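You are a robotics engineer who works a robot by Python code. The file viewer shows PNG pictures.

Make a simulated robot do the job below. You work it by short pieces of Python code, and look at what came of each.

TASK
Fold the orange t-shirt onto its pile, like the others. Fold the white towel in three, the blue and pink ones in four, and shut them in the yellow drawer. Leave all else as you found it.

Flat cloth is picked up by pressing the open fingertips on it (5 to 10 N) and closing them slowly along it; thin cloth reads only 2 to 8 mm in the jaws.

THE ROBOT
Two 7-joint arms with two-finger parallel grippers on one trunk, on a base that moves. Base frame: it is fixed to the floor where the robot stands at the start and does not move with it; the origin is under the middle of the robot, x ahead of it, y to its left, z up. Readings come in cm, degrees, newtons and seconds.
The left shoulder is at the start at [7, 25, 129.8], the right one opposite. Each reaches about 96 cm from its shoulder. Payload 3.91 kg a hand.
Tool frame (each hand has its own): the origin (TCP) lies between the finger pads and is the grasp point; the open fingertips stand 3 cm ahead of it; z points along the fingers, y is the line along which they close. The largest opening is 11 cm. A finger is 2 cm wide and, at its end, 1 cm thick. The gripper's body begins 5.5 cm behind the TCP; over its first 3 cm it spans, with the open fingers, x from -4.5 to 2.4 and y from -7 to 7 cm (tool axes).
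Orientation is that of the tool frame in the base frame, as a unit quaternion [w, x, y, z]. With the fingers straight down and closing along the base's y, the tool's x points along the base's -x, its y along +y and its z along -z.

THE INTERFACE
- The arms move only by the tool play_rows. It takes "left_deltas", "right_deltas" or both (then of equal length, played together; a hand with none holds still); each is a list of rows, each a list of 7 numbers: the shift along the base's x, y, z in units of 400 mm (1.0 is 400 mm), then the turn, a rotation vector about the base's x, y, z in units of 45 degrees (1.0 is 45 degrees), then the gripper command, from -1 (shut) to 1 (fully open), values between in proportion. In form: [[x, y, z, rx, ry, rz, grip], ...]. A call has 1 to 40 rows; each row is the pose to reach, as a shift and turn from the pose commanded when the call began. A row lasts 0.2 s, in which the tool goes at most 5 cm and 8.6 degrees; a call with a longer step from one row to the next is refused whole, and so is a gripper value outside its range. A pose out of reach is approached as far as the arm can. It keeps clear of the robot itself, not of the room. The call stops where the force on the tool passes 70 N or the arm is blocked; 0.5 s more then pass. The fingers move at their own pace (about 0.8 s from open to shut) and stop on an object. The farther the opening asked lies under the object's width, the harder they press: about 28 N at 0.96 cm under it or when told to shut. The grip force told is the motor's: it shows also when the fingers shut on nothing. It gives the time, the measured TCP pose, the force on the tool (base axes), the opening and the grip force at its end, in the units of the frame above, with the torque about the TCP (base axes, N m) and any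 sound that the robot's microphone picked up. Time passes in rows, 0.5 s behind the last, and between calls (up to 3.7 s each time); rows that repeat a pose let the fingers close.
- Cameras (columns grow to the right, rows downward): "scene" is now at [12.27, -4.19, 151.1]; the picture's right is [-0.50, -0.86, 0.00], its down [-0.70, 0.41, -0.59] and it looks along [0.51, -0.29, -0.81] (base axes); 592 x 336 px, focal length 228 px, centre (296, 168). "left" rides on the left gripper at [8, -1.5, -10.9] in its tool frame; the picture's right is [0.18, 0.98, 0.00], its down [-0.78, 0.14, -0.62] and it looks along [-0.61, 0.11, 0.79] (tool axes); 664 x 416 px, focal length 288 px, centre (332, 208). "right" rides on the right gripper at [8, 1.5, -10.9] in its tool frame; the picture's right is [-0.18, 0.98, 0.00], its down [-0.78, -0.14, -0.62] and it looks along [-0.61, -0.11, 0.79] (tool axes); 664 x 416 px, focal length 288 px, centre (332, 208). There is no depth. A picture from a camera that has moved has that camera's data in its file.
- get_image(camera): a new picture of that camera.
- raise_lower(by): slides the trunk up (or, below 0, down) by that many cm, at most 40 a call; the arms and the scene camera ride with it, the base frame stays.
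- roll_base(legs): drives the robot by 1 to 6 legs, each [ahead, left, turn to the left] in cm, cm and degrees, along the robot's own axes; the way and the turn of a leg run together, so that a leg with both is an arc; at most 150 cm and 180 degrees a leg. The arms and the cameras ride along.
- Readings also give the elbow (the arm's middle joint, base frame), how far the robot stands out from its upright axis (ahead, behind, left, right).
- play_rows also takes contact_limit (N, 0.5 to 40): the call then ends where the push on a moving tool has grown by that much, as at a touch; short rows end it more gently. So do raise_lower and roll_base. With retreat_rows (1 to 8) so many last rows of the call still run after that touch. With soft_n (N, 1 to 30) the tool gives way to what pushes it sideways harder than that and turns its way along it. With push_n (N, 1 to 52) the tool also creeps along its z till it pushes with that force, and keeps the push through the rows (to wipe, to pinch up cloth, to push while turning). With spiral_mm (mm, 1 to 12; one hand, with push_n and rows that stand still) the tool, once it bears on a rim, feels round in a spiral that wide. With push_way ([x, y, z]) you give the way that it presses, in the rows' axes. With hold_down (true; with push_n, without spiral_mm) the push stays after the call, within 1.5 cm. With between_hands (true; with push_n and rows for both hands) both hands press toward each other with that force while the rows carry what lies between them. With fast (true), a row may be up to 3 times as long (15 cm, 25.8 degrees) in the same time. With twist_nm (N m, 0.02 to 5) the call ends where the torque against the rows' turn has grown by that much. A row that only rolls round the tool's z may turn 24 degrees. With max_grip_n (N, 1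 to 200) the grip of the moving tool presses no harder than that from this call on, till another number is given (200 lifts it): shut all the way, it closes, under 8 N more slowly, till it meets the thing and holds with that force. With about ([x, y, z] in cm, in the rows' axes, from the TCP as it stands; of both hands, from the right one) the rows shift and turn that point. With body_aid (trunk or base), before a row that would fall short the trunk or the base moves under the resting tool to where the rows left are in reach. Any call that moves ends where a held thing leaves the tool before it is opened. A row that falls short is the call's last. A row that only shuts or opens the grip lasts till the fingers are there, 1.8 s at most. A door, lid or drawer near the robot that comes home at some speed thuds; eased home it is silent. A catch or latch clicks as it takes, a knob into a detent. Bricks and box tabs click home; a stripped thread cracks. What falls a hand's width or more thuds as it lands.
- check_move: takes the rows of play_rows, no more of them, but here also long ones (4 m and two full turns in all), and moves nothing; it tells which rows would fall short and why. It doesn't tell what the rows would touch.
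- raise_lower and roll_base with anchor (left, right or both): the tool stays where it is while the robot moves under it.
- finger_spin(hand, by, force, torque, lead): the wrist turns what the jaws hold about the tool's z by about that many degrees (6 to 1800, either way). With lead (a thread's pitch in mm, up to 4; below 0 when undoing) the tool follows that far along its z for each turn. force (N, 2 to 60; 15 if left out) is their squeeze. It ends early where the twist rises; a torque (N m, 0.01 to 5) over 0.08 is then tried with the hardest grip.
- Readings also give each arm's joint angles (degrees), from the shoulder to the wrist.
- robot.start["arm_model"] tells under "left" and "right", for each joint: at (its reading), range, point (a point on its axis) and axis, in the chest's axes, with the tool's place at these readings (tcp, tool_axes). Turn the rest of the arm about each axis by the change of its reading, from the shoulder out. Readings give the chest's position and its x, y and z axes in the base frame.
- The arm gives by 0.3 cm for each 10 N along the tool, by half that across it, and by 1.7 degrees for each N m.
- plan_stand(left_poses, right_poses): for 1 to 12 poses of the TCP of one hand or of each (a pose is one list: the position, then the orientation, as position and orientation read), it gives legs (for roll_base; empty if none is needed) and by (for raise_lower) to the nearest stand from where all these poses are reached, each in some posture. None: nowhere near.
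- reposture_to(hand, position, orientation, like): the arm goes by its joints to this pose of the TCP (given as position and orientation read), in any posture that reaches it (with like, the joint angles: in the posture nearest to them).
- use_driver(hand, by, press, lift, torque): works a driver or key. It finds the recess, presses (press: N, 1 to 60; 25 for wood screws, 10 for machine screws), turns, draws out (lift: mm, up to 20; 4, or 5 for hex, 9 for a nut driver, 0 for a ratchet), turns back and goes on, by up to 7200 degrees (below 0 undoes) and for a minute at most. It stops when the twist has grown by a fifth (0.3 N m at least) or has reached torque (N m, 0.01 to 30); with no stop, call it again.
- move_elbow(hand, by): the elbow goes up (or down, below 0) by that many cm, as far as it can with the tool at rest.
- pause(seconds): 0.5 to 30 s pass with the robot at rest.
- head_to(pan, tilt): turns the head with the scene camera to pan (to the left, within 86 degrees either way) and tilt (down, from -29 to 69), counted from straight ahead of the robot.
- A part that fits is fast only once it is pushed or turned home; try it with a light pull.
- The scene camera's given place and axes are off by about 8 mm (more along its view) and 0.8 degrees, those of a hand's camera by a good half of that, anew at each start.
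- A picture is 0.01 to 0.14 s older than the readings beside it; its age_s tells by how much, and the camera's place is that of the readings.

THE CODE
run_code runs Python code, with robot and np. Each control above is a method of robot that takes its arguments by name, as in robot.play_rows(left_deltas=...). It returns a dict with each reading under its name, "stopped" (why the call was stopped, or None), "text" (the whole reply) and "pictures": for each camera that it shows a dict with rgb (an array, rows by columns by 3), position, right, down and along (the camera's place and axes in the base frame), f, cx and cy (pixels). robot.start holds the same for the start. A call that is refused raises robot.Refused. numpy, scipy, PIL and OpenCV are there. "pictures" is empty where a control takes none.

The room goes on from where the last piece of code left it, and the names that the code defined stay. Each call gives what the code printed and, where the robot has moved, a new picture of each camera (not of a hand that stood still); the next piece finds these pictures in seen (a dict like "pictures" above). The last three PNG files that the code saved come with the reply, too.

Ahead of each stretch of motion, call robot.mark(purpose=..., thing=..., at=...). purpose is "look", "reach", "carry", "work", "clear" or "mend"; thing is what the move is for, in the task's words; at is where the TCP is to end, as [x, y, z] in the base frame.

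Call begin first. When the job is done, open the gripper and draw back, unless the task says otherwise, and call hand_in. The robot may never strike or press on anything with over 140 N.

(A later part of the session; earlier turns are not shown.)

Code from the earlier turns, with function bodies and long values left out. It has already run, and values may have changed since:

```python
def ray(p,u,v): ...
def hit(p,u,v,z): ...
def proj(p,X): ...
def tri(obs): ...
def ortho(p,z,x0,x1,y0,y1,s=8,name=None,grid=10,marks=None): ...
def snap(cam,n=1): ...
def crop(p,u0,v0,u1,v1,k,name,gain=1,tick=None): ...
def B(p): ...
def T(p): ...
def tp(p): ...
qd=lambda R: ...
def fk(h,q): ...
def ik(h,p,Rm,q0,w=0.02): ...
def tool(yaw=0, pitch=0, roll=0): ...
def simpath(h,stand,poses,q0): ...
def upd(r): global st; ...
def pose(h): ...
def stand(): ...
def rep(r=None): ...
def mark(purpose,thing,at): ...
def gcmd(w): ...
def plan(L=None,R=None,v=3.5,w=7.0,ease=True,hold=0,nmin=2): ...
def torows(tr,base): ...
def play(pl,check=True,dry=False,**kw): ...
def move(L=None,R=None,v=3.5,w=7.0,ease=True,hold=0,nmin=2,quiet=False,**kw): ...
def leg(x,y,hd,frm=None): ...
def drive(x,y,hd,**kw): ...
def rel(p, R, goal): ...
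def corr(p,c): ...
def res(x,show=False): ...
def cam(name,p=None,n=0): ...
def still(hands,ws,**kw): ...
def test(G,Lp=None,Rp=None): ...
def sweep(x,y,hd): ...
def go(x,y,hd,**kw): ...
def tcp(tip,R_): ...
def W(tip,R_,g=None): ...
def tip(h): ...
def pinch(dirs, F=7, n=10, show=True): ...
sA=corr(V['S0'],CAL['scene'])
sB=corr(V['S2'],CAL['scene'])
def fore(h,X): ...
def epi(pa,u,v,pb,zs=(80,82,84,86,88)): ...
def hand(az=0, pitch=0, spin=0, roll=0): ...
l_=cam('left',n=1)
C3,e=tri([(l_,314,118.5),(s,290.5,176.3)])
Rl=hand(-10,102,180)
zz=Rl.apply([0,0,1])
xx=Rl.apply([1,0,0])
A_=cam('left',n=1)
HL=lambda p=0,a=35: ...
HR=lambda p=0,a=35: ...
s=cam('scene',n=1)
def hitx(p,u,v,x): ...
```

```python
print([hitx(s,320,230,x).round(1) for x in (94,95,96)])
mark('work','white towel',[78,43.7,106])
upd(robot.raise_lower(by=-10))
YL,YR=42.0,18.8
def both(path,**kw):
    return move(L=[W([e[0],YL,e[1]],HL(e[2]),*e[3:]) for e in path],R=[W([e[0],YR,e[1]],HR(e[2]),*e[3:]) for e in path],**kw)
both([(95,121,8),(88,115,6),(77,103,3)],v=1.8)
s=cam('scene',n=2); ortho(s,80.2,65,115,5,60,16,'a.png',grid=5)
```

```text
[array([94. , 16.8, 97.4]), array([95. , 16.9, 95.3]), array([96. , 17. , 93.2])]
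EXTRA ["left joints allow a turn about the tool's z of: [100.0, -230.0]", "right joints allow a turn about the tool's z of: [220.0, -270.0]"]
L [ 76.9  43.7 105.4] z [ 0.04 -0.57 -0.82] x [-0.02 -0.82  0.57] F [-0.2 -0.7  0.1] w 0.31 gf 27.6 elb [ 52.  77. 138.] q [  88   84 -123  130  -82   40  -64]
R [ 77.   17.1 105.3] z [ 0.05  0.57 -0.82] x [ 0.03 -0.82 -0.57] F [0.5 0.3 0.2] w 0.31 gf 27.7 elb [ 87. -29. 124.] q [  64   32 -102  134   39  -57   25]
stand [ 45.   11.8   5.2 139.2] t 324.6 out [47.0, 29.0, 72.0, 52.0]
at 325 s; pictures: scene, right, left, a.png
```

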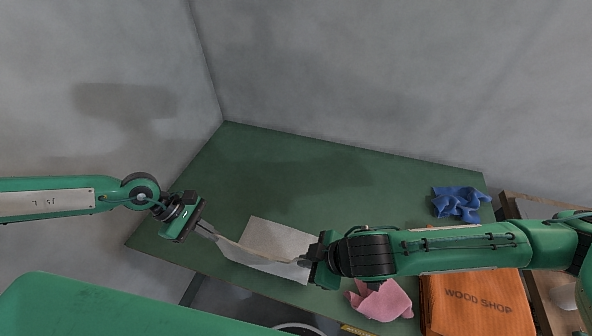

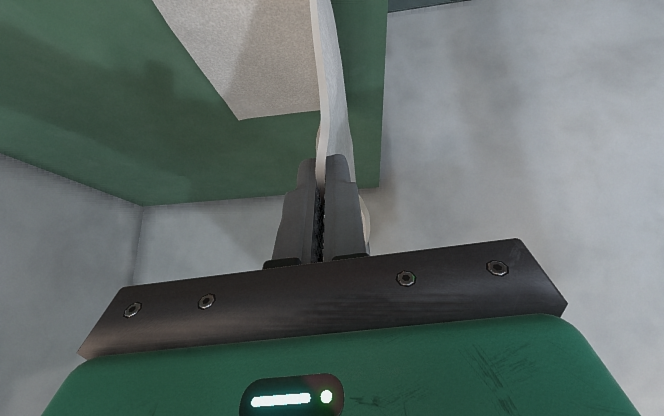

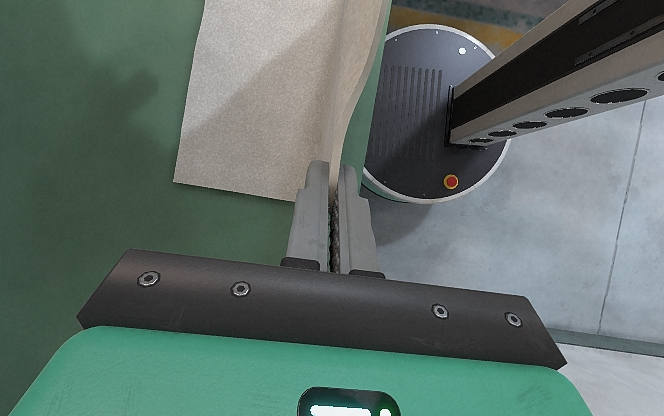

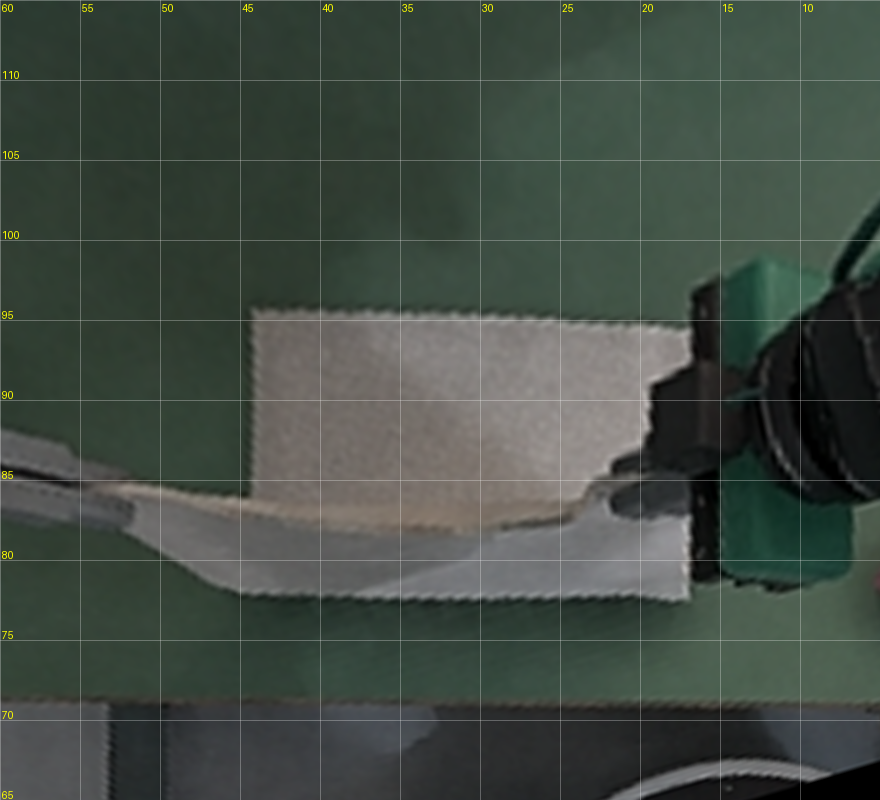

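```python
l_=cam('left',n=1); r_=cam('right',n=1)
print('free L corner',hit(l_,174,182,80.2),hit(r_,239,120,80.2),tri([(l_,174,182),(r_,239,120)]))
print('free edge',hit(l_,206,0,80.2),hit(r_,154,0,80.2),'side',hit(l_,295,201,80.3),hit(r_,318,110,80.3))
print('scene',hit(s,251,215.5,80.2),hit(s,318,237,80.2))
crop(s,190,195,350,300,7,'a.png',1.5,10)
```

```text
free L corner [96.14523048 44.24882991 80.2       ] [95.48383622 43.85496595 80.2       ] (array([95.97323648, 44.29529096, 79.95462455]), [array([2.2, 0.6]), array([-1.5,  0.6])])
free edge [95.22750794 20.9846494  80.2       ] [94.47790509 23.2055919  80.2       ] side [80.42215777 44.25991865 80.3       ] [81.92982917 43.84692702 80.3       ]
scene [95.48293507 44.27540788 80.2       ] [94.42848683 17.12372857 80.2       ]
at 325 s; pictures: a.png
```

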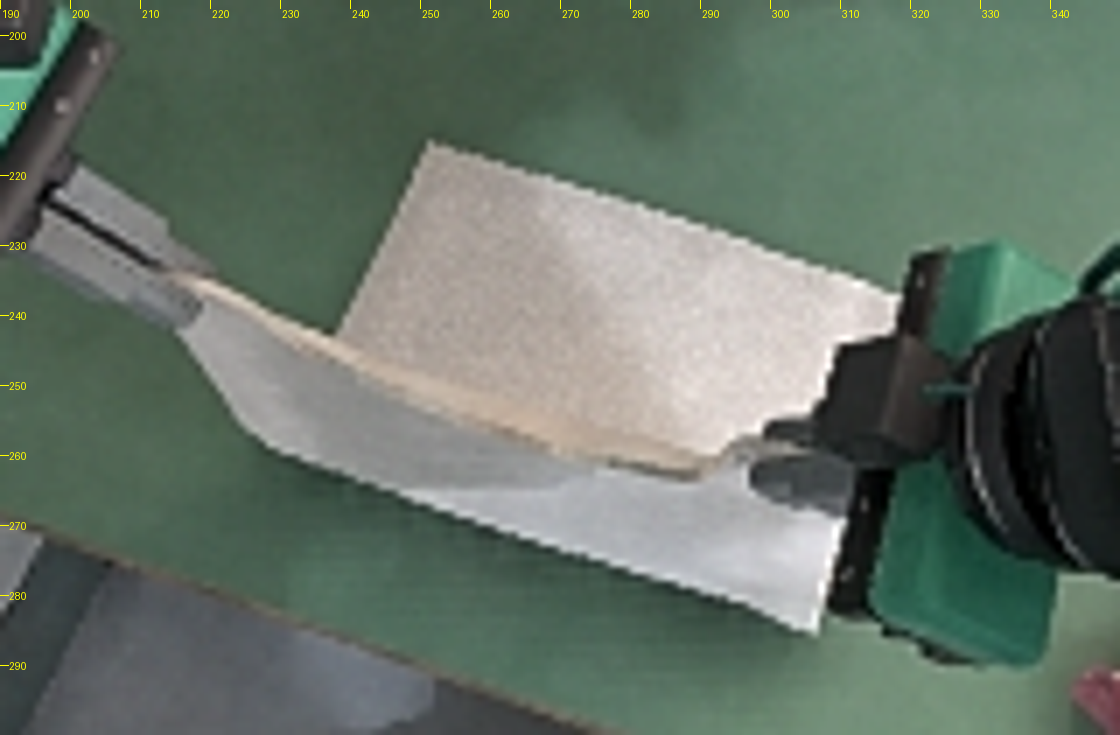

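```python
def both(path,sk=0.5,**kw):
    return move(L=[W([e[0]+sk,YL,e[1]+sk*0.8*(e[1]>86)],HL(e[2]),*e[3:]) for e in path],R=[W([e[0]-sk,YR,e[1]-sk*0.8*(e[1]>86)],HR(e[2]),*e[3:]) for e in path],**kw)
mark('work','white towel',[99.5,43.7,94])
both([(82,105.3,-3),(88.5,101.3,-12),(94.5,95.8,-18),(99,91.5,-22)],v=1.6)
s=cam('scene',n=2); ortho(s,80.8,70,110,5,55,18,'a.png',grid=5)
```

```text
EXTRA ["left joints allow a turn about the tool's z of: [90.0, -270.0]", "right joints allow a turn about the tool's z of: [240.0, -130.0]"]
L [100.4  43.7  94.2] z [-0.31 -0.57 -0.76] x [ 0.21 -0.82  0.53] F [ 0.3 -0.1  0.2] w 0.31 gf 28.2 elb [ 77.  65. 130.] q [  75   41 -113   69  -44   66  -82]
R [99.4 17.  93.4] z [-0.31  0.57 -0.76] x [-0.22 -0.82 -0.53] F [-0.2  0.7 -0.2] w 0.31 gf 28.3 elb [ 88. -24. 121.] q [ 62  24 -94  78 109 -52 -40]
stand [ 45.   11.8   5.2 139.2] t 329.6 out [70.0, 29.0, 58.0, 47.0]
at 330 s; pictures: scene, right, left, a.png
```

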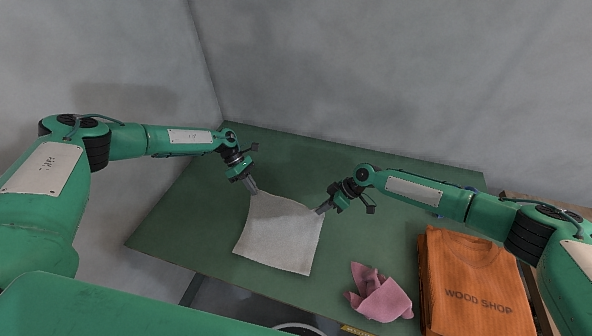

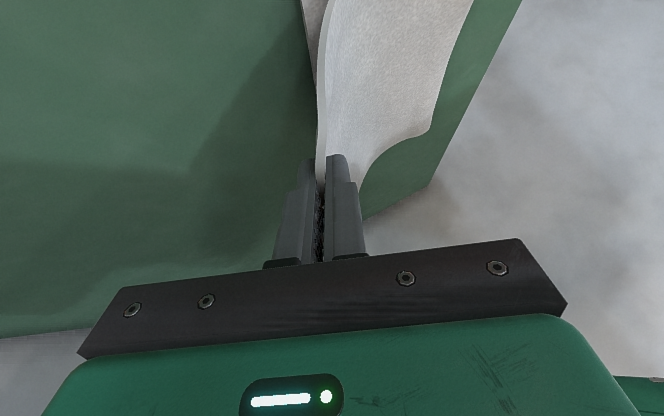

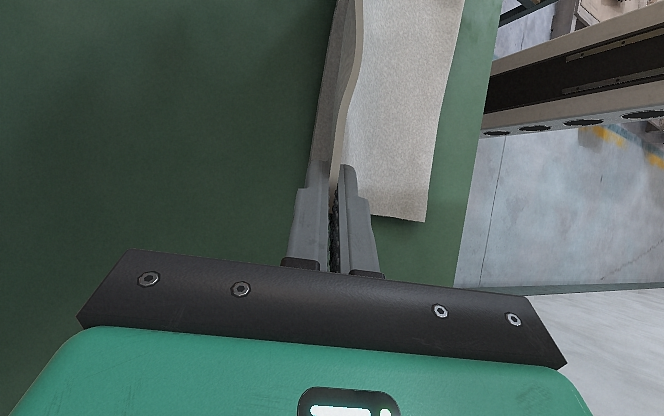

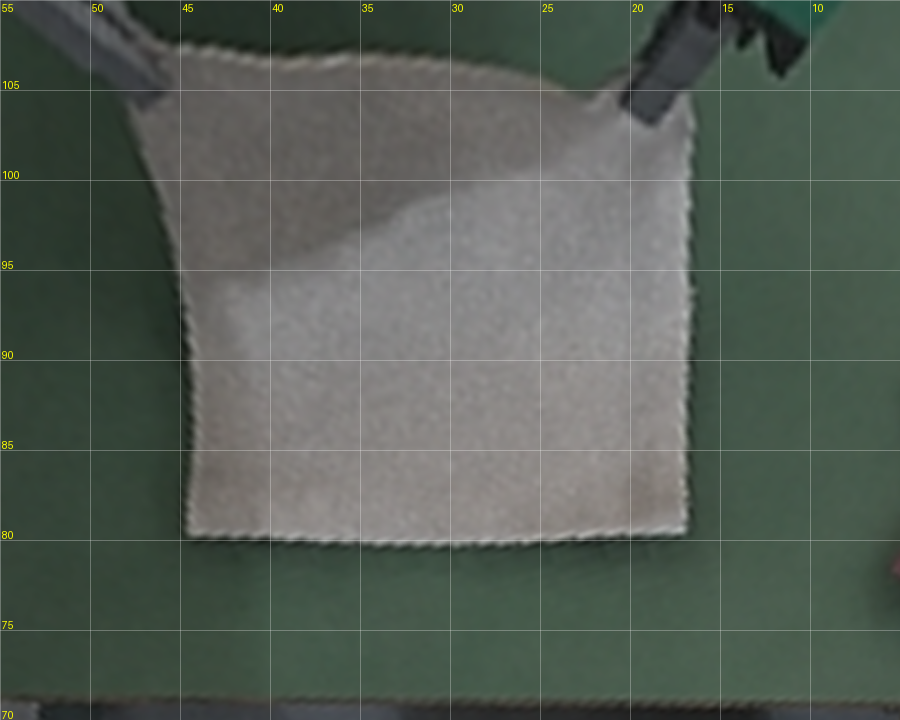

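```python
l_=cam('left',n=1); r_=cam('right',n=1)
crop(l_,290,0,480,240,4,'a.png',1.6,10); crop(r_,280,0,490,220,4,'b.png',1.2,10)
print(hit(l_,309,186,80.2),hit(l_,336,0,80.2),hit(l_,425,222,80.7),hit(l_,463,0,80.7),hit(r_,300,0,80.2),hit(r_,316,100,80.2),hit(r_,430,130,80.7),hit(r_,471,0,80.7))
```

```text
[95.85485109 42.27462684 80.2       ] [95.8019232  24.82809261 80.2       ] [80.59521767 44.41391029 80.7       ] [80.32237638 18.38725258 80.7       ] [94.35892028 17.88189329 80.2       ] [95.33670884 27.13115229 80.2       ] [79.53628354 46.0986546  80.7       ] [79.66601256 24.96702727 80.7       ]
at 330 s; pictures: a.png, b.png
```

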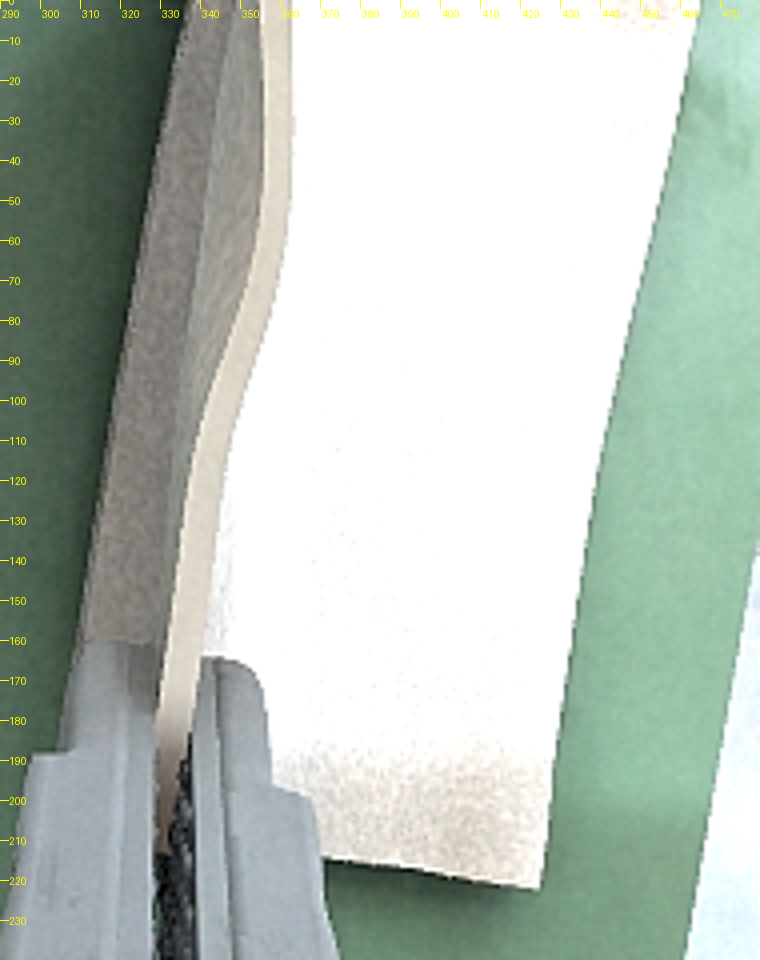

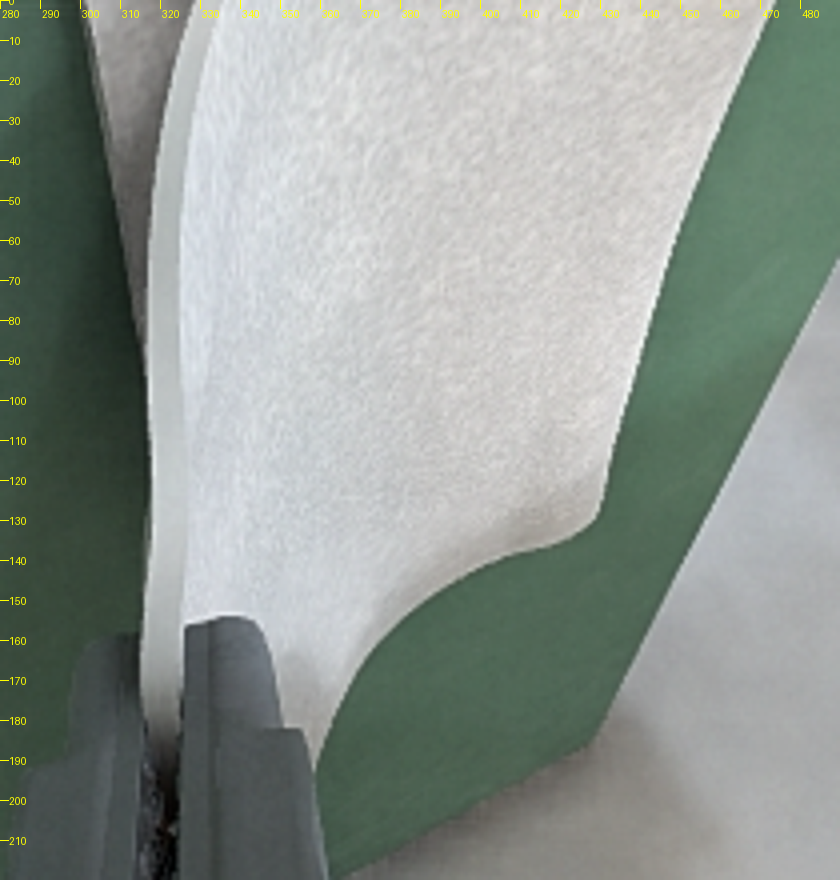

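```python
mark('mend','white towel',[100.5,43.7,96])
both([(92,101,-14),(85.5,106.8,-6),(90.5,102.8,-12),(96,97.3,-18),(100,93,-22)],sk=0.9,v=1.8)
l_=cam('left',n=1); r_=cam('right',n=1)
s=cam('scene',n=2); ortho(s,80.8,70,110,5,55,18,'a.png',grid=5); ortho(l_,80.6,70,110,5,55,18,'b.png',grid=5)
```

```text
EXTRA ["left joints allow a turn about the tool's z of: [90.0, -270.0]", "right joints allow a turn about the tool's z of: [240.0, -130.0]"]
L [101.9  43.7  96. ] z [-0.3  -0.57 -0.76] x [ 0.21 -0.82  0.53] F [ 0.4 -0.5 -0.2] w 0.31 gf 27.9 elb [ 78.  65. 131.] q [  76   41 -112   67  -44   68  -81]
R [100.   17.1  94.6] z [-0.31  0.57 -0.76] x [-0.21 -0.82 -0.53] F [-0.   0.6  0.2] w 0.31 gf 27.7 elb [ 89. -24. 122.] q [ 63  24 -95  78 110 -52 -40]
stand [ 45.   11.8   5.2 139.2] t 335.7 out [71.0, 29.0, 58.0, 47.0]
at 336 s; pictures: scene, right, left, a.png, b.png
```

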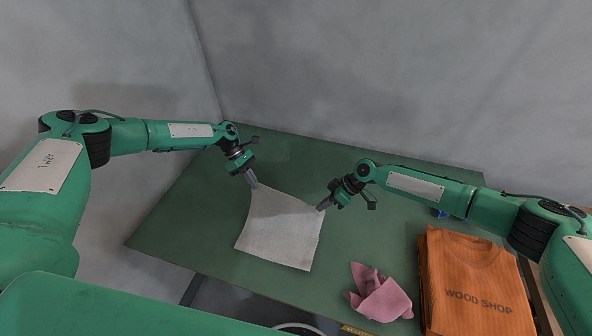

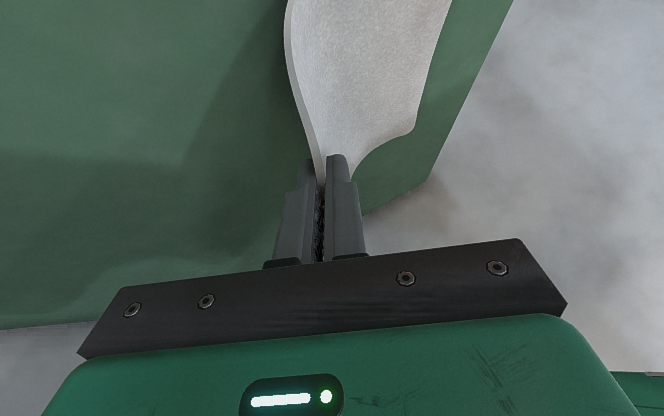

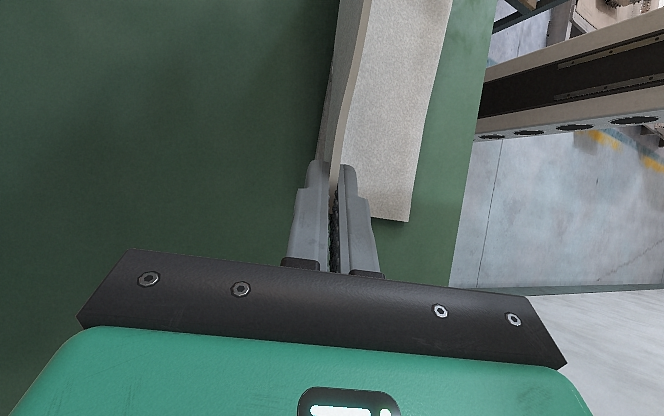

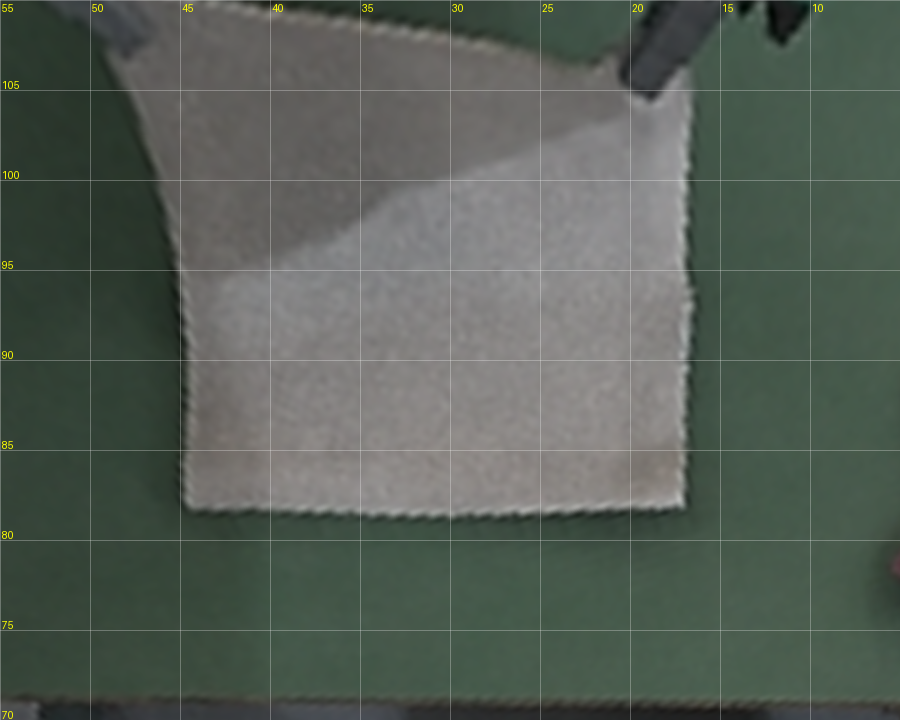

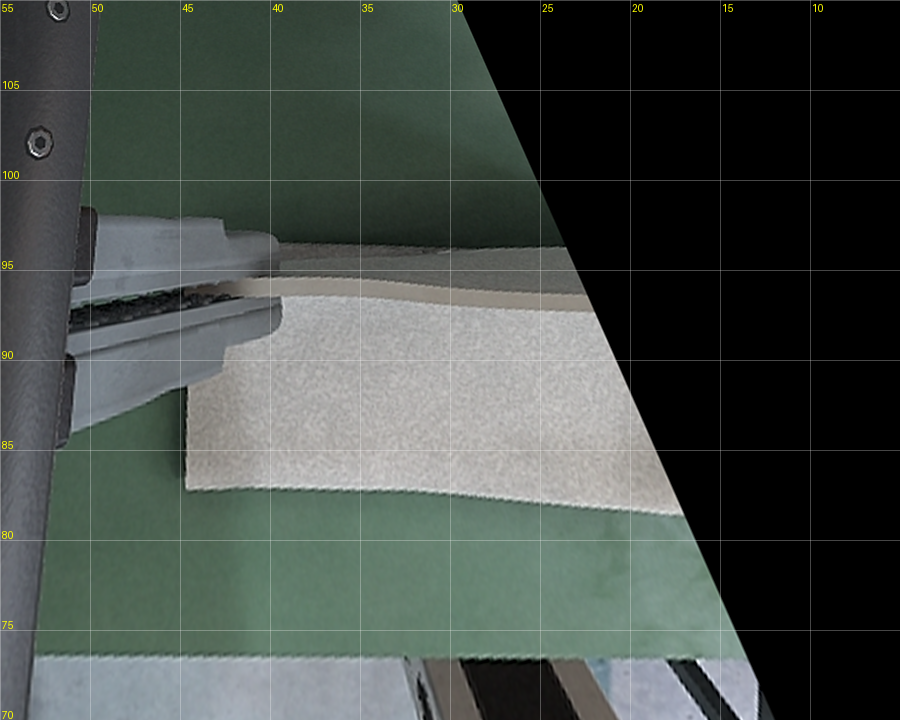

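```python
mark('work','white towel',[83.8,43.7,85])
both([(95,92,-5),(90,88.9,15),(86.6,85.2,30),(85.2,82.8,38)],sk=0.5,v=1.4)
s=cam('scene',n=2); ortho(s,81.5,70,110,5,55,18,'a.png',grid=5)
```

```text
EXTRA ["left joints allow a turn about the tool's z of: [60.0, -360.0]", "right joints allow a turn about the tool's z of: [230.0, -240.0]"]
L [84.2 43.8 84.9] z [ 0.5  -0.58 -0.65] x [-0.35 -0.82  0.46] F [-1.7 -0.9  2.9] w 0.31 gf 27.9 elb [ 54.  73. 122.] q [  20   65  -75  102  -65    4 -126]
R [83.2 17.  84.7] z [ 0.5   0.58 -0.65] x [ 0.35 -0.82 -0.46] F [0.5 0.2 0.6] w 0.31 gf 27.6 elb [ 74. -29. 109.] q [ 32  30 -97 106 -19 -45  17]
stand [ 45.   11.8   5.2 139.2] t 339.8 out [45.0, 29.0, 68.0, 50.0]
at 340 s; pictures: scene, right, left, a.png
```

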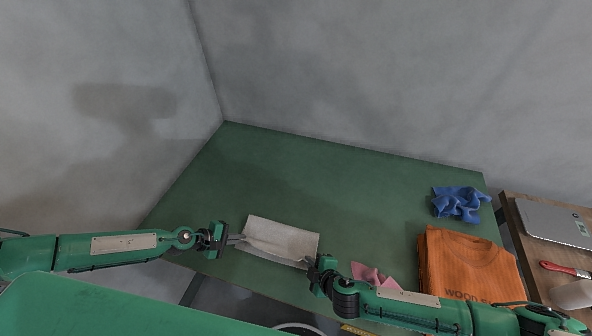

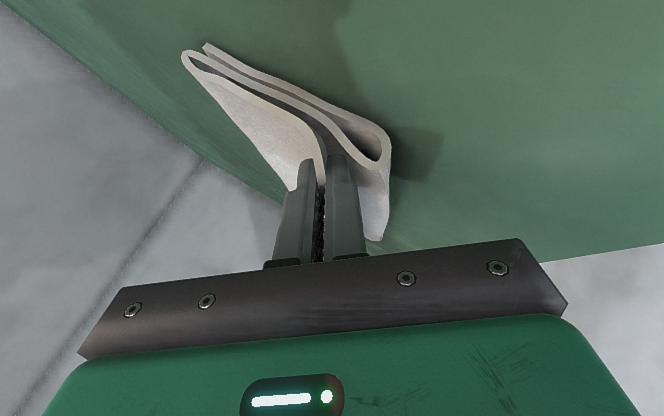

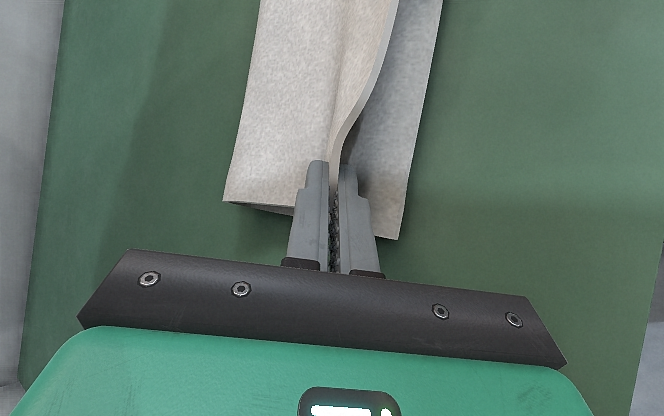

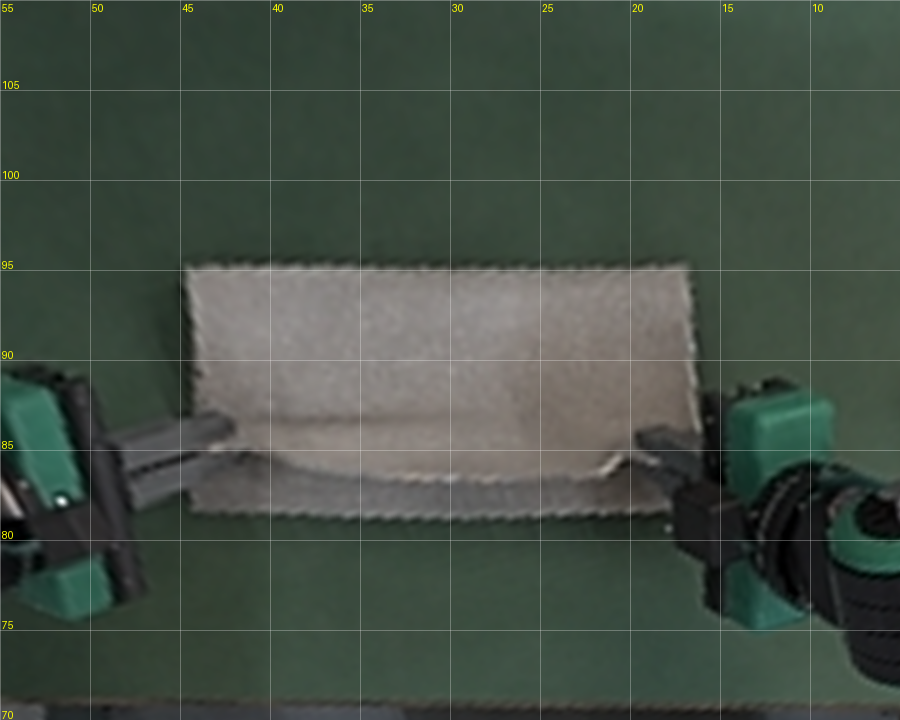

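```python
mark('clear','white towel',[90.5,40,88])
move(L=[W([85.3,42.2,83.7],HL(38),2.2),W([83,45,86.8],HL(36),2.6),W([85,43,88.5],tool(90,15,-18),3),W([90.5,40,85],tool(90,0,-5),3)],
     R=[W([84.3,18.6,83.7],HR(38),2.2),W([82,15.8,86.8],HR(36),2.6),W([85,18,88.5],tool(90,15,18),3),W([90.5,21.5,85],tool(90,0,5),3)],v=2)
s=cam('scene',n=2); ortho(s,81.7,70,110,5,55,18,'a.png',grid=5)
```

```text
CHECK 14 rows: left hand would fall short: row 9, 10, 11, 12, 13, 14 (row 9: joint 3, 7 at its end (1 is at the shoulder); short by 1.2 cm and 6.0 degrees; another posture of the arm reaches the last pose; with body_aid the robot looks for a place from which the rows are in reach)
Traceback (most recent call last):
  File "code92", line 3, in <module>
    move(L=[W([85.3,42.2,83.7],HL(38),2.2),W([83,45,86.8],HL(36),2.6),W([85,43,88.5],tool(90,15,-18),3),W([90.5,40,85],tool(90,0,-5),3)],
    ~~~~^^^^^^^^^^^^^^^^^^^^^^^^^^^^^^^^^^^^^^^^^^^^^^^^^^^^^^^^^^^^^^^^^^^^^^^^^^^^^^^^^^^^^^^^^^^^^^^^^^^^^^^^^^^^^^^^^^^^^^^^^^^^^^^^^
  File "code8", line 68, in move
    r=play(plan(L,R,v,w,ease,hold,nmin),**kw)
  File "code8", line 60, in play
    raise RuntimeError('not in reach')
RuntimeError: not in reach
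at 340 s; pictures: scene
```

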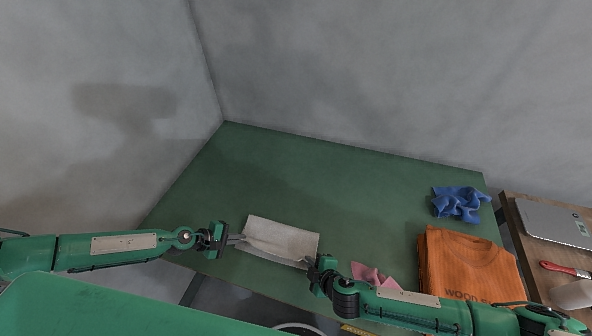

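```python
mark('clear','white towel',[90.5,40,88])
Rp=[W([84.3,18.6,83.7],HR(38),2.2),W([82,15.8,86.8],HR(36),2.6),W([85,18,88.5],tool(90,15,18),3),W([90.5,21.5,85],tool(90,0,5),3)]
for mid,end in ((tool(45,28,-18),tool(0,8,0)),(tool(30,30,-25),tool(0,15,-10)),(tool(60,30,-30),tool(45,15,-20)),(tool(90,30,-35),tool(90,20,-35))):
    Lp=[W([85.3,42.2,83.7],HL(38),2.2),W([83,45,86.8],HL(36),2.6),W([85,43,89],mid,3),W([90.5,39.5,85],end,3)]
    try:
        move(L=Lp,R=Rp,v=2); break
    except RuntimeError: pass
s=cam('scene',n=2); ortho(s,81.7,70,110,5,55,18,'a.png',grid=5)
```

```text
CHECK 19 rows: left hand would fall short: row 10, 11, 12, 13, 14, 15, 16, 17, 18, 19 (row 10: joint 3, 7 at its end (1 is at the shoulder); short by 0.9 cm and 8.0 degrees; another posture of the arm reaches the last pose; with body_aid the robot looks for a place from which the rows are in reach)
EXTRA ["left joints allow a turn about the tool's z of: [90.0, -350.0]", "right joints allow a turn about the tool's z of: [220.0, -180.0]"]
L [89.7 40.  87.8] z [ 0.25 -0.18 -0.95] x [-0.97  0.   -0.26] F [-1.2 -0.2  0.8] w 2.89 gf 0.1 elb [ 63.  70. 120.] q [  41   54  -82  108 -136   52 -123]
R [90.5 21.2 88. ] z [ 0.    0.08 -1.  ] x [ 0.   -1.   -0.08] F [0.4 0.1 0.4] w 2.89 gf 0.0 elb [ 85. -17. 114.] q [ 51  13 -91  89  51 -76  -5]
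stand [ 45.   11.8   5.2 139.2] t 344.5 out [52.0, 29.0, 64.0, 38.0]
at 345 s; pictures: scene, right, left, a.png
```

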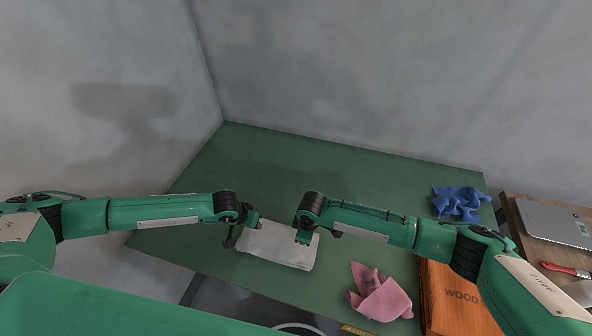

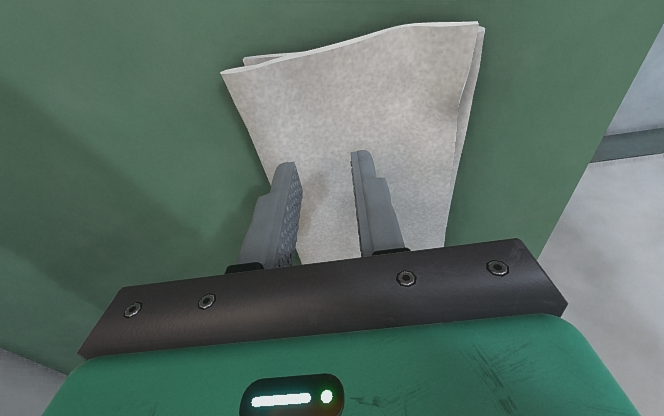

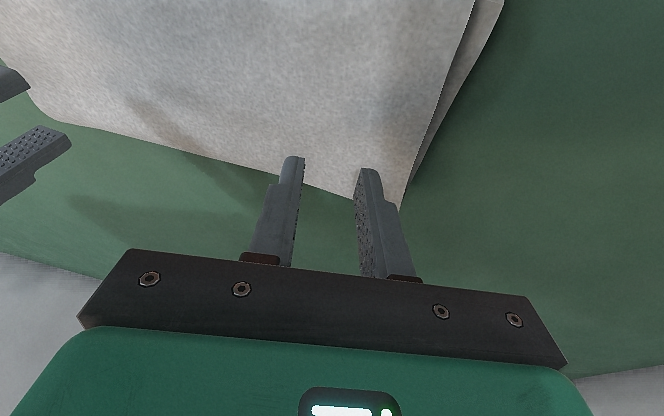

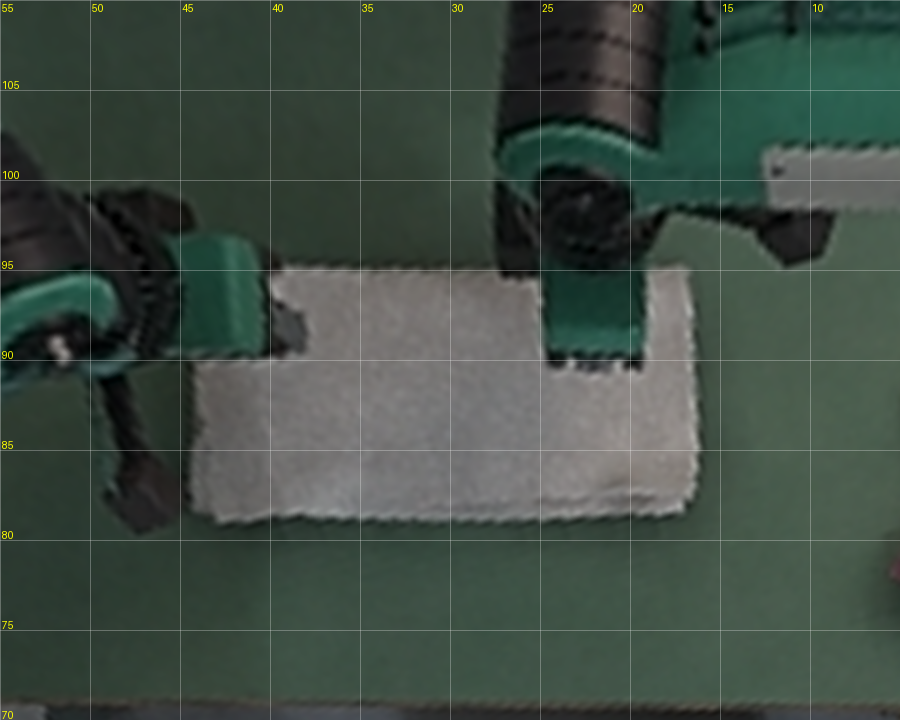

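```python
mark('work','white towel',[76,40,84])
move(L=[W([90.5,39.5,82.0],tool(0,15,-5))],R=[W([90.3,21.5,81.9],tool(90,0,3))],v=1.5,quiet=True)
r=still(['left','right'],[None]*6,push_n=4); rep(r)
pl=plan(L=[(pose('left')[0]+[-14.4,0,0],)],R=[(pose('right')[0]+[-14.4,0,0],)],v=1.4)
r=play(pl,push_n=3); rep(r)
```

```text
EXTRA ['left_mean force: [-1.44, -0.39, 0.68]', 'right_mean force: [0.26, -0.4, 0.66]', "left joints allow a turn about the tool's z of: [100.0, -340.0]", "right joints allow a turn about the tool's z of: [220.0, -180.0]"]
L [89.9 39.7 84.4] z [ 0.26 -0.09 -0.96] x [-0.97  0.01 -0.26] F [-1.7 -0.7  0.9] w 2.89 gf 0.0 elb [ 64.  68. 118.] q [  39   50  -83  104 -143   56 -120]
R [90.3 21.5 84.2] z [ 0.    0.05 -1.  ] x [-0.   -1.   -0.05] F [ 0.4 -0.3  1.7] w 2.89 gf 0.0 elb [ 84. -15. 113.] q [ 49  10 -93  83  50 -73  -6]
stand [ 45.   11.8   5.2 139.2] t 348.4 out [52.0, 29.0, 62.0, 37.0]
EXTRA ["left joints allow a turn about the tool's z of: [80.0, -330.0]", "right joints allow a turn about the tool's z of: [210.0, -220.0]"]
L [75.9 39.5 83.9] z [ 0.27 -0.08 -0.96] x [-0.96  0.01 -0.27] F [ 2.3 -0.5 12.8] w 2.89 gf 0.1 elb [ 57.  71. 119.] q [  26   58  -86  119 -162   56 -106]
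R [75.9 21.5 84.1] z [ 0.01  0.05 -1.  ] x [-0.   -1.   -0.05] F [ 1.2 -0.4  3. ] w 2.89 gf 0.1 elb [ 80. -16. 109.] q [ 41  11 -98  99  38 -80  10]
stand [ 45.   11.8   5.2 139.2] t 351.5 out [41.0, 29.0, 65.0, 37.0]
at 352 s; pictures: scene, right, left
```

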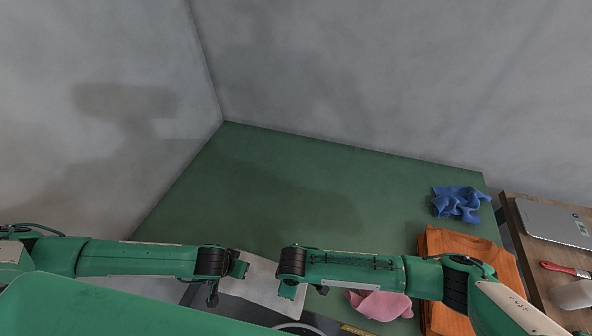

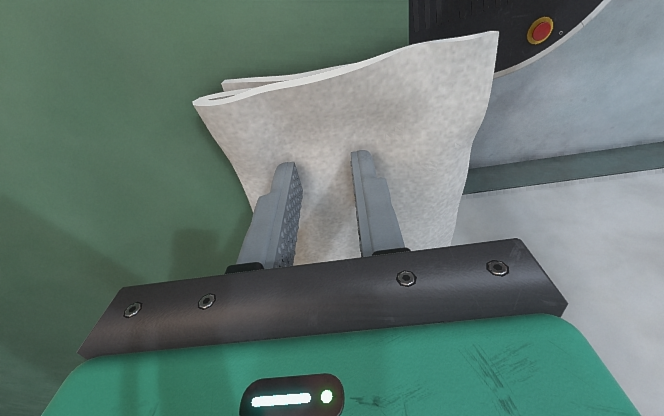

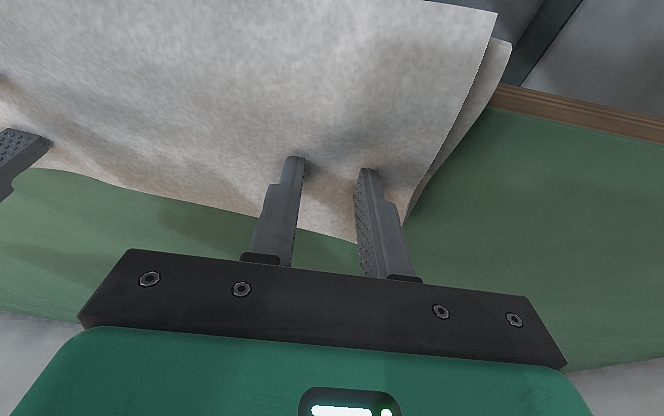

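```python
print('handle',tri([(sA,274.3,176.8),(sB,400,279.5)]),tri([(sA,302,168.5),(sB,441,291.5)]))
mark('clear','white towel',[78,42,100])
move(L=[W([76.7,39.5,85],tool(0,15,-5),3),W([82,44,100],tool(0,25,-10),6)],R=[W([76,21.5,85],tool(90,0,3),3),W([80,0,100],tool(90,25,0),6)],v=3.5)
mark('reach','yellow drawer',[52,-8,84])
go(17,4,0)
upd(robot.raise_lower(by=-19))
upd(robot.head_to(pan=-3,tilt=56))
s=cam('scene',n=3); ortho(s,81.5,55,110,-50,55,10,'a.png',grid=5)
```

```text
handle (array([ 67.31474411, -12.25632183,  70.57221933]), [array([ 0.3, -0.4]), array([-0.6,  0.3])]) (array([ 67.14645389, -24.64933432,  70.7631356 ]), [array([ 0.1, -0.2]), array([-0.3,  0.1])])
EXTRA ["left joints allow a turn about the tool's z of: [60.0, -360.0]", "right joints allow a turn about the tool's z of: [250.0, -230.0]"]
L [ 80.6  44.5 102.2] z [ 0.41 -0.18 -0.89] x [-0.91 -0.01 -0.42] F [-1.6 -0.4  0.3] w 5.88 gf 0.0 elb [ 53.  77. 132.] q [  37   78  -76  137 -145   52 -114]
R [ 78.7  -0.  102.6] z [ 0.42 -0.   -0.91] x [ 0. -1.  0.] F [ 0.3 -0.5 -0.2] w 5.92 gf 0.1 elb [ 81. -36. 121.] q [  55   42 -103  143   22  -98   17]
stand [ 45.   11.8   5.2 139.3] t 355.0 out [41.0, 29.0, 71.0, 58.0]
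sweep [base,Lelb,Lhand,Relb,Rhand] ymax [ 12.  77.  45. -36.  -0.] ymin [  4.  68.  33. -46. -11.] xmax [45. 53. 81. 81. 79.]
Traceback (most recent call last):
  File "code95", line 6, in <module>
    go(17,4,0)
    ~~^^^^^^^^
  File "code29", line 15, in go
    if 'anchor' not in kw and (o[:,1,1].max()>76.5 or o[:,2,1].max()>76 or o[:,[2,4],0].max()>141): raise RuntimeError('too near a wall')
                                                                                                    ^^^^^^^^^^^^^^^^^^^^^^^^^^^^^^^^^^^^^
RuntimeError: too near a wall
at 355 s; pictures: scene, right, left
```

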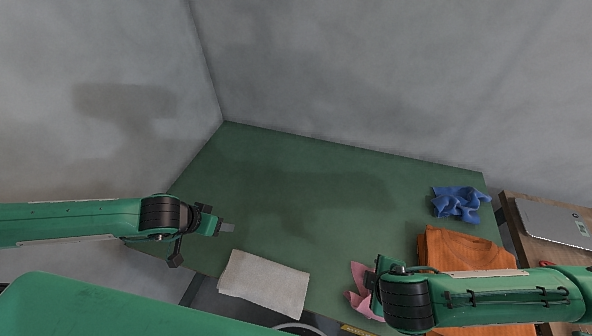

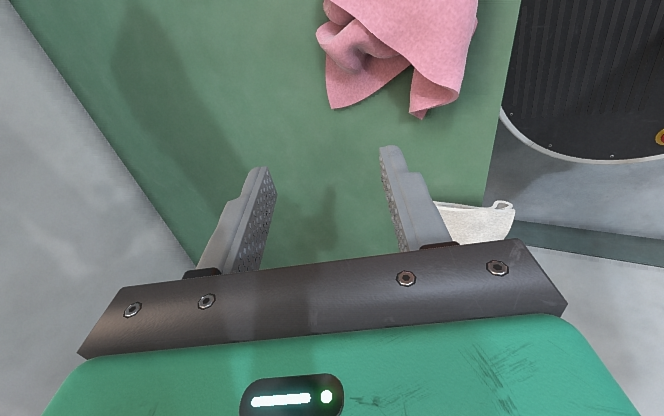

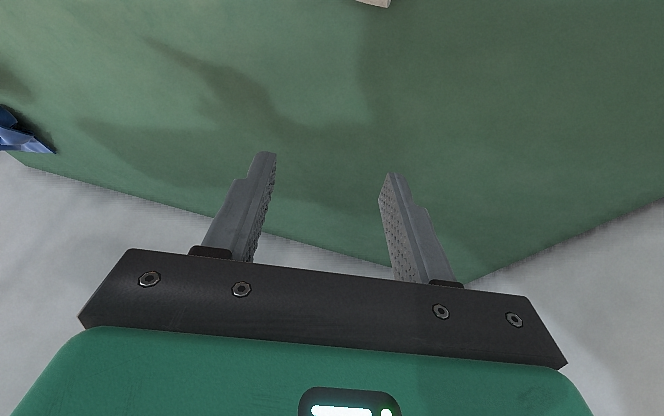

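```python
drive(17,4,0)
upd(robot.raise_lower(by=-19))
upd(robot.head_to(pan=-3,tilt=56))
mark('reach','yellow drawer',[57,-18.4,71.3])
RH=tool(90,80)
move(R=[W([60,-18.4,71.2],RH,5)],v=3.5)
s=cam('scene',n=3); r_=cam('right',n=1)
```

```text
L [ 55.4  33.2 102.2] z [ 0.39 -0.22 -0.89] x [-0.91  0.08 -0.42] F [-2.1 -1.   0.1] w 5.88 gf 0.1 elb [ 31.  68. 132.] q [  37   78  -76  137 -145   52 -114]
R [ 49.1 -10.9 102.6] z [ 0.42 -0.04 -0.91] x [-0.1 -1.   0. ] F [ 0.3 -1.1  0.3] w 5.92 gf 0.1 elb [ 48. -46. 121.] q [  55   42 -103  143   21  -98   17]
stand [ 17.    3.8  -0.4 139.3] t 357.5 out [41.0, 29.0, 71.0, 58.0]
EXTRA ["right joints allow a turn about the tool's z of: [140.0, -220.0]"]
L [55.5 33.2 83.2] z [ 0.39 -0.22 -0.89] x [-0.91  0.08 -0.41] F [-1.7 -0.4  0.3] w 5.88 gf 0.0 elb [ 31.  68. 113.] q [  37   78  -76  137 -145   52 -114]
R [ 57.1 -18.4  71.7] z [ 0.98  0.01 -0.18] x [ 0.01 -1.   -0.  ] F [ 0.1 -0.6 -0.2] w 5.2 gf 0.0 elb [ 43. -48.  98.] q [  43   44 -123  110  -54  -93   36]
stand [ 17.    3.8  -0.4 120.3] t 364.0 out [44.0, 29.0, 71.0, 60.0]
at 364 s; pictures: scene, right, left
```

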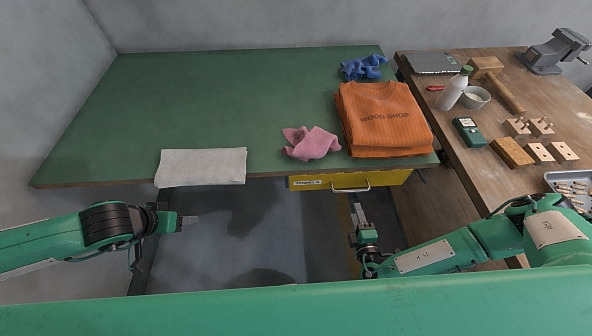

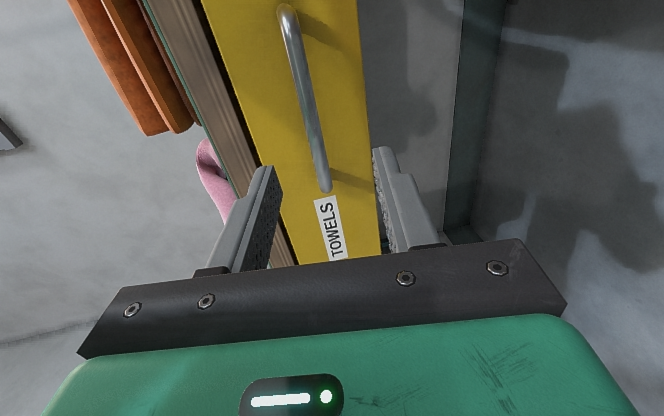

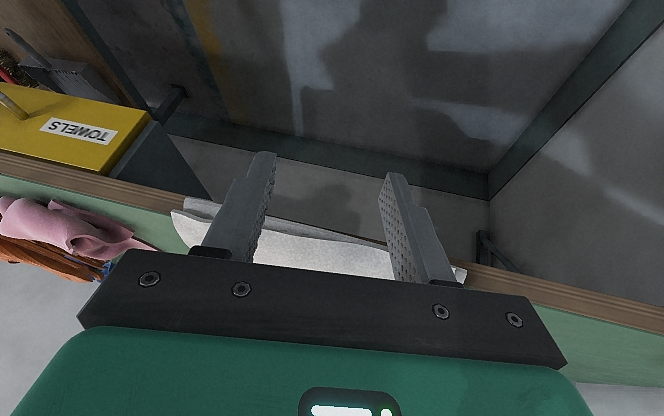

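```python
print(tri([(r_,286,17),(s,368,189.5)]),tri([(r_,325.5,186),(s,334.5,191.3)]))
mark('reach','yellow drawer',[66.4,-18.4,71])
move(R=[W([69.3,-18.4,70.3],RH,4)],v=2,quiet=True)
r=still(['right'],[0,0]); rep(r)
p0=pose('right')[0]
move(R=[(p0+[-32,0,0],)],v=2,dry=True)
```

```text
(array([ 67.15941419, -24.79231833,  70.75638433]), [array([4.3, 6.6]), array([ 1.1, -0.4])]) (array([ 67.21749387, -12.68923959,  70.90802583]), [array([1.1, 1.3]), array([ 0.3, -0.3])])
EXTRA ['left_mean force: [-1.78, -0.24, 0.39]', 'right_mean force: [0.05, -1.34, 5.35]', "right joints allow a turn about the tool's z of: [150.0, -220.0]"]
L [55.5 33.2 83.2] z [ 0.39 -0.22 -0.89] x [-0.91  0.08 -0.41] F [-1.6 -0.6  0.4] w 5.88 gf 0.1 elb [ 31.  68. 112.] q [  37   78  -76  137 -145   52 -114]
R [ 66.3 -18.3  71.1] z [ 0.99 -0.01 -0.17] x [-0.01 -1.   -0.  ] F [-0.4 -1.2  7.1] w 1.19 gf 28.1 elb [ 46. -46.  99.] q [  49   41 -119  102  -48  -84   39]
stand [ 17.    3.8  -0.4 120.3] t 366.9 out [53.0, 29.0, 71.0, 58.0]
CHECK 18 rows: every row is in reach
at 367 s; pictures: scene, right
```

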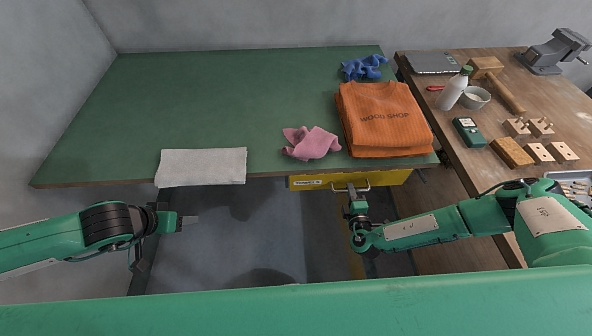

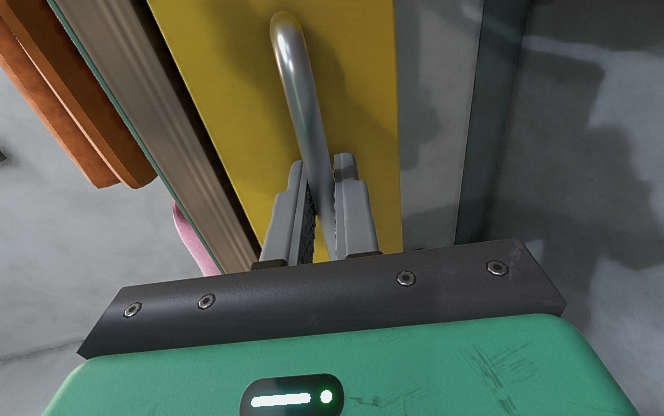

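```python
mark('work','yellow drawer',[37,-18,71.2])
r=move(R=[(p0+[-29,0.3,0.1],)],v=1.5,soft_n=5,contact_limit=22)
```

```text
EXTRA ["right joints allow a turn about the tool's z of: [140.0, -200.0]"]
L [55.5 33.2 83.2] z [ 0.39 -0.21 -0.9 ] x [-0.91  0.08 -0.41] F [-1.6 -0.5  0.5] w 5.88 gf 0.0 elb [ 31.  68. 112.] q [  37   78  -76  137 -145   52 -114]
R [ 37.5 -18.1  71.3] z [ 0.99 -0.01 -0.17] x [-0.01 -1.   -0.  ] F [ 4.5 -2.8 -2.2] w 1.19 gf 28.1 elb [ 33. -47.  92.] q [  21   44 -125  112  -74 -109   31]
stand [ 17.    3.8  -0.4 120.3] t 378.9 out [41.0, 29.0, 71.0, 60.0]
at 379 s; pictures: scene, right
```

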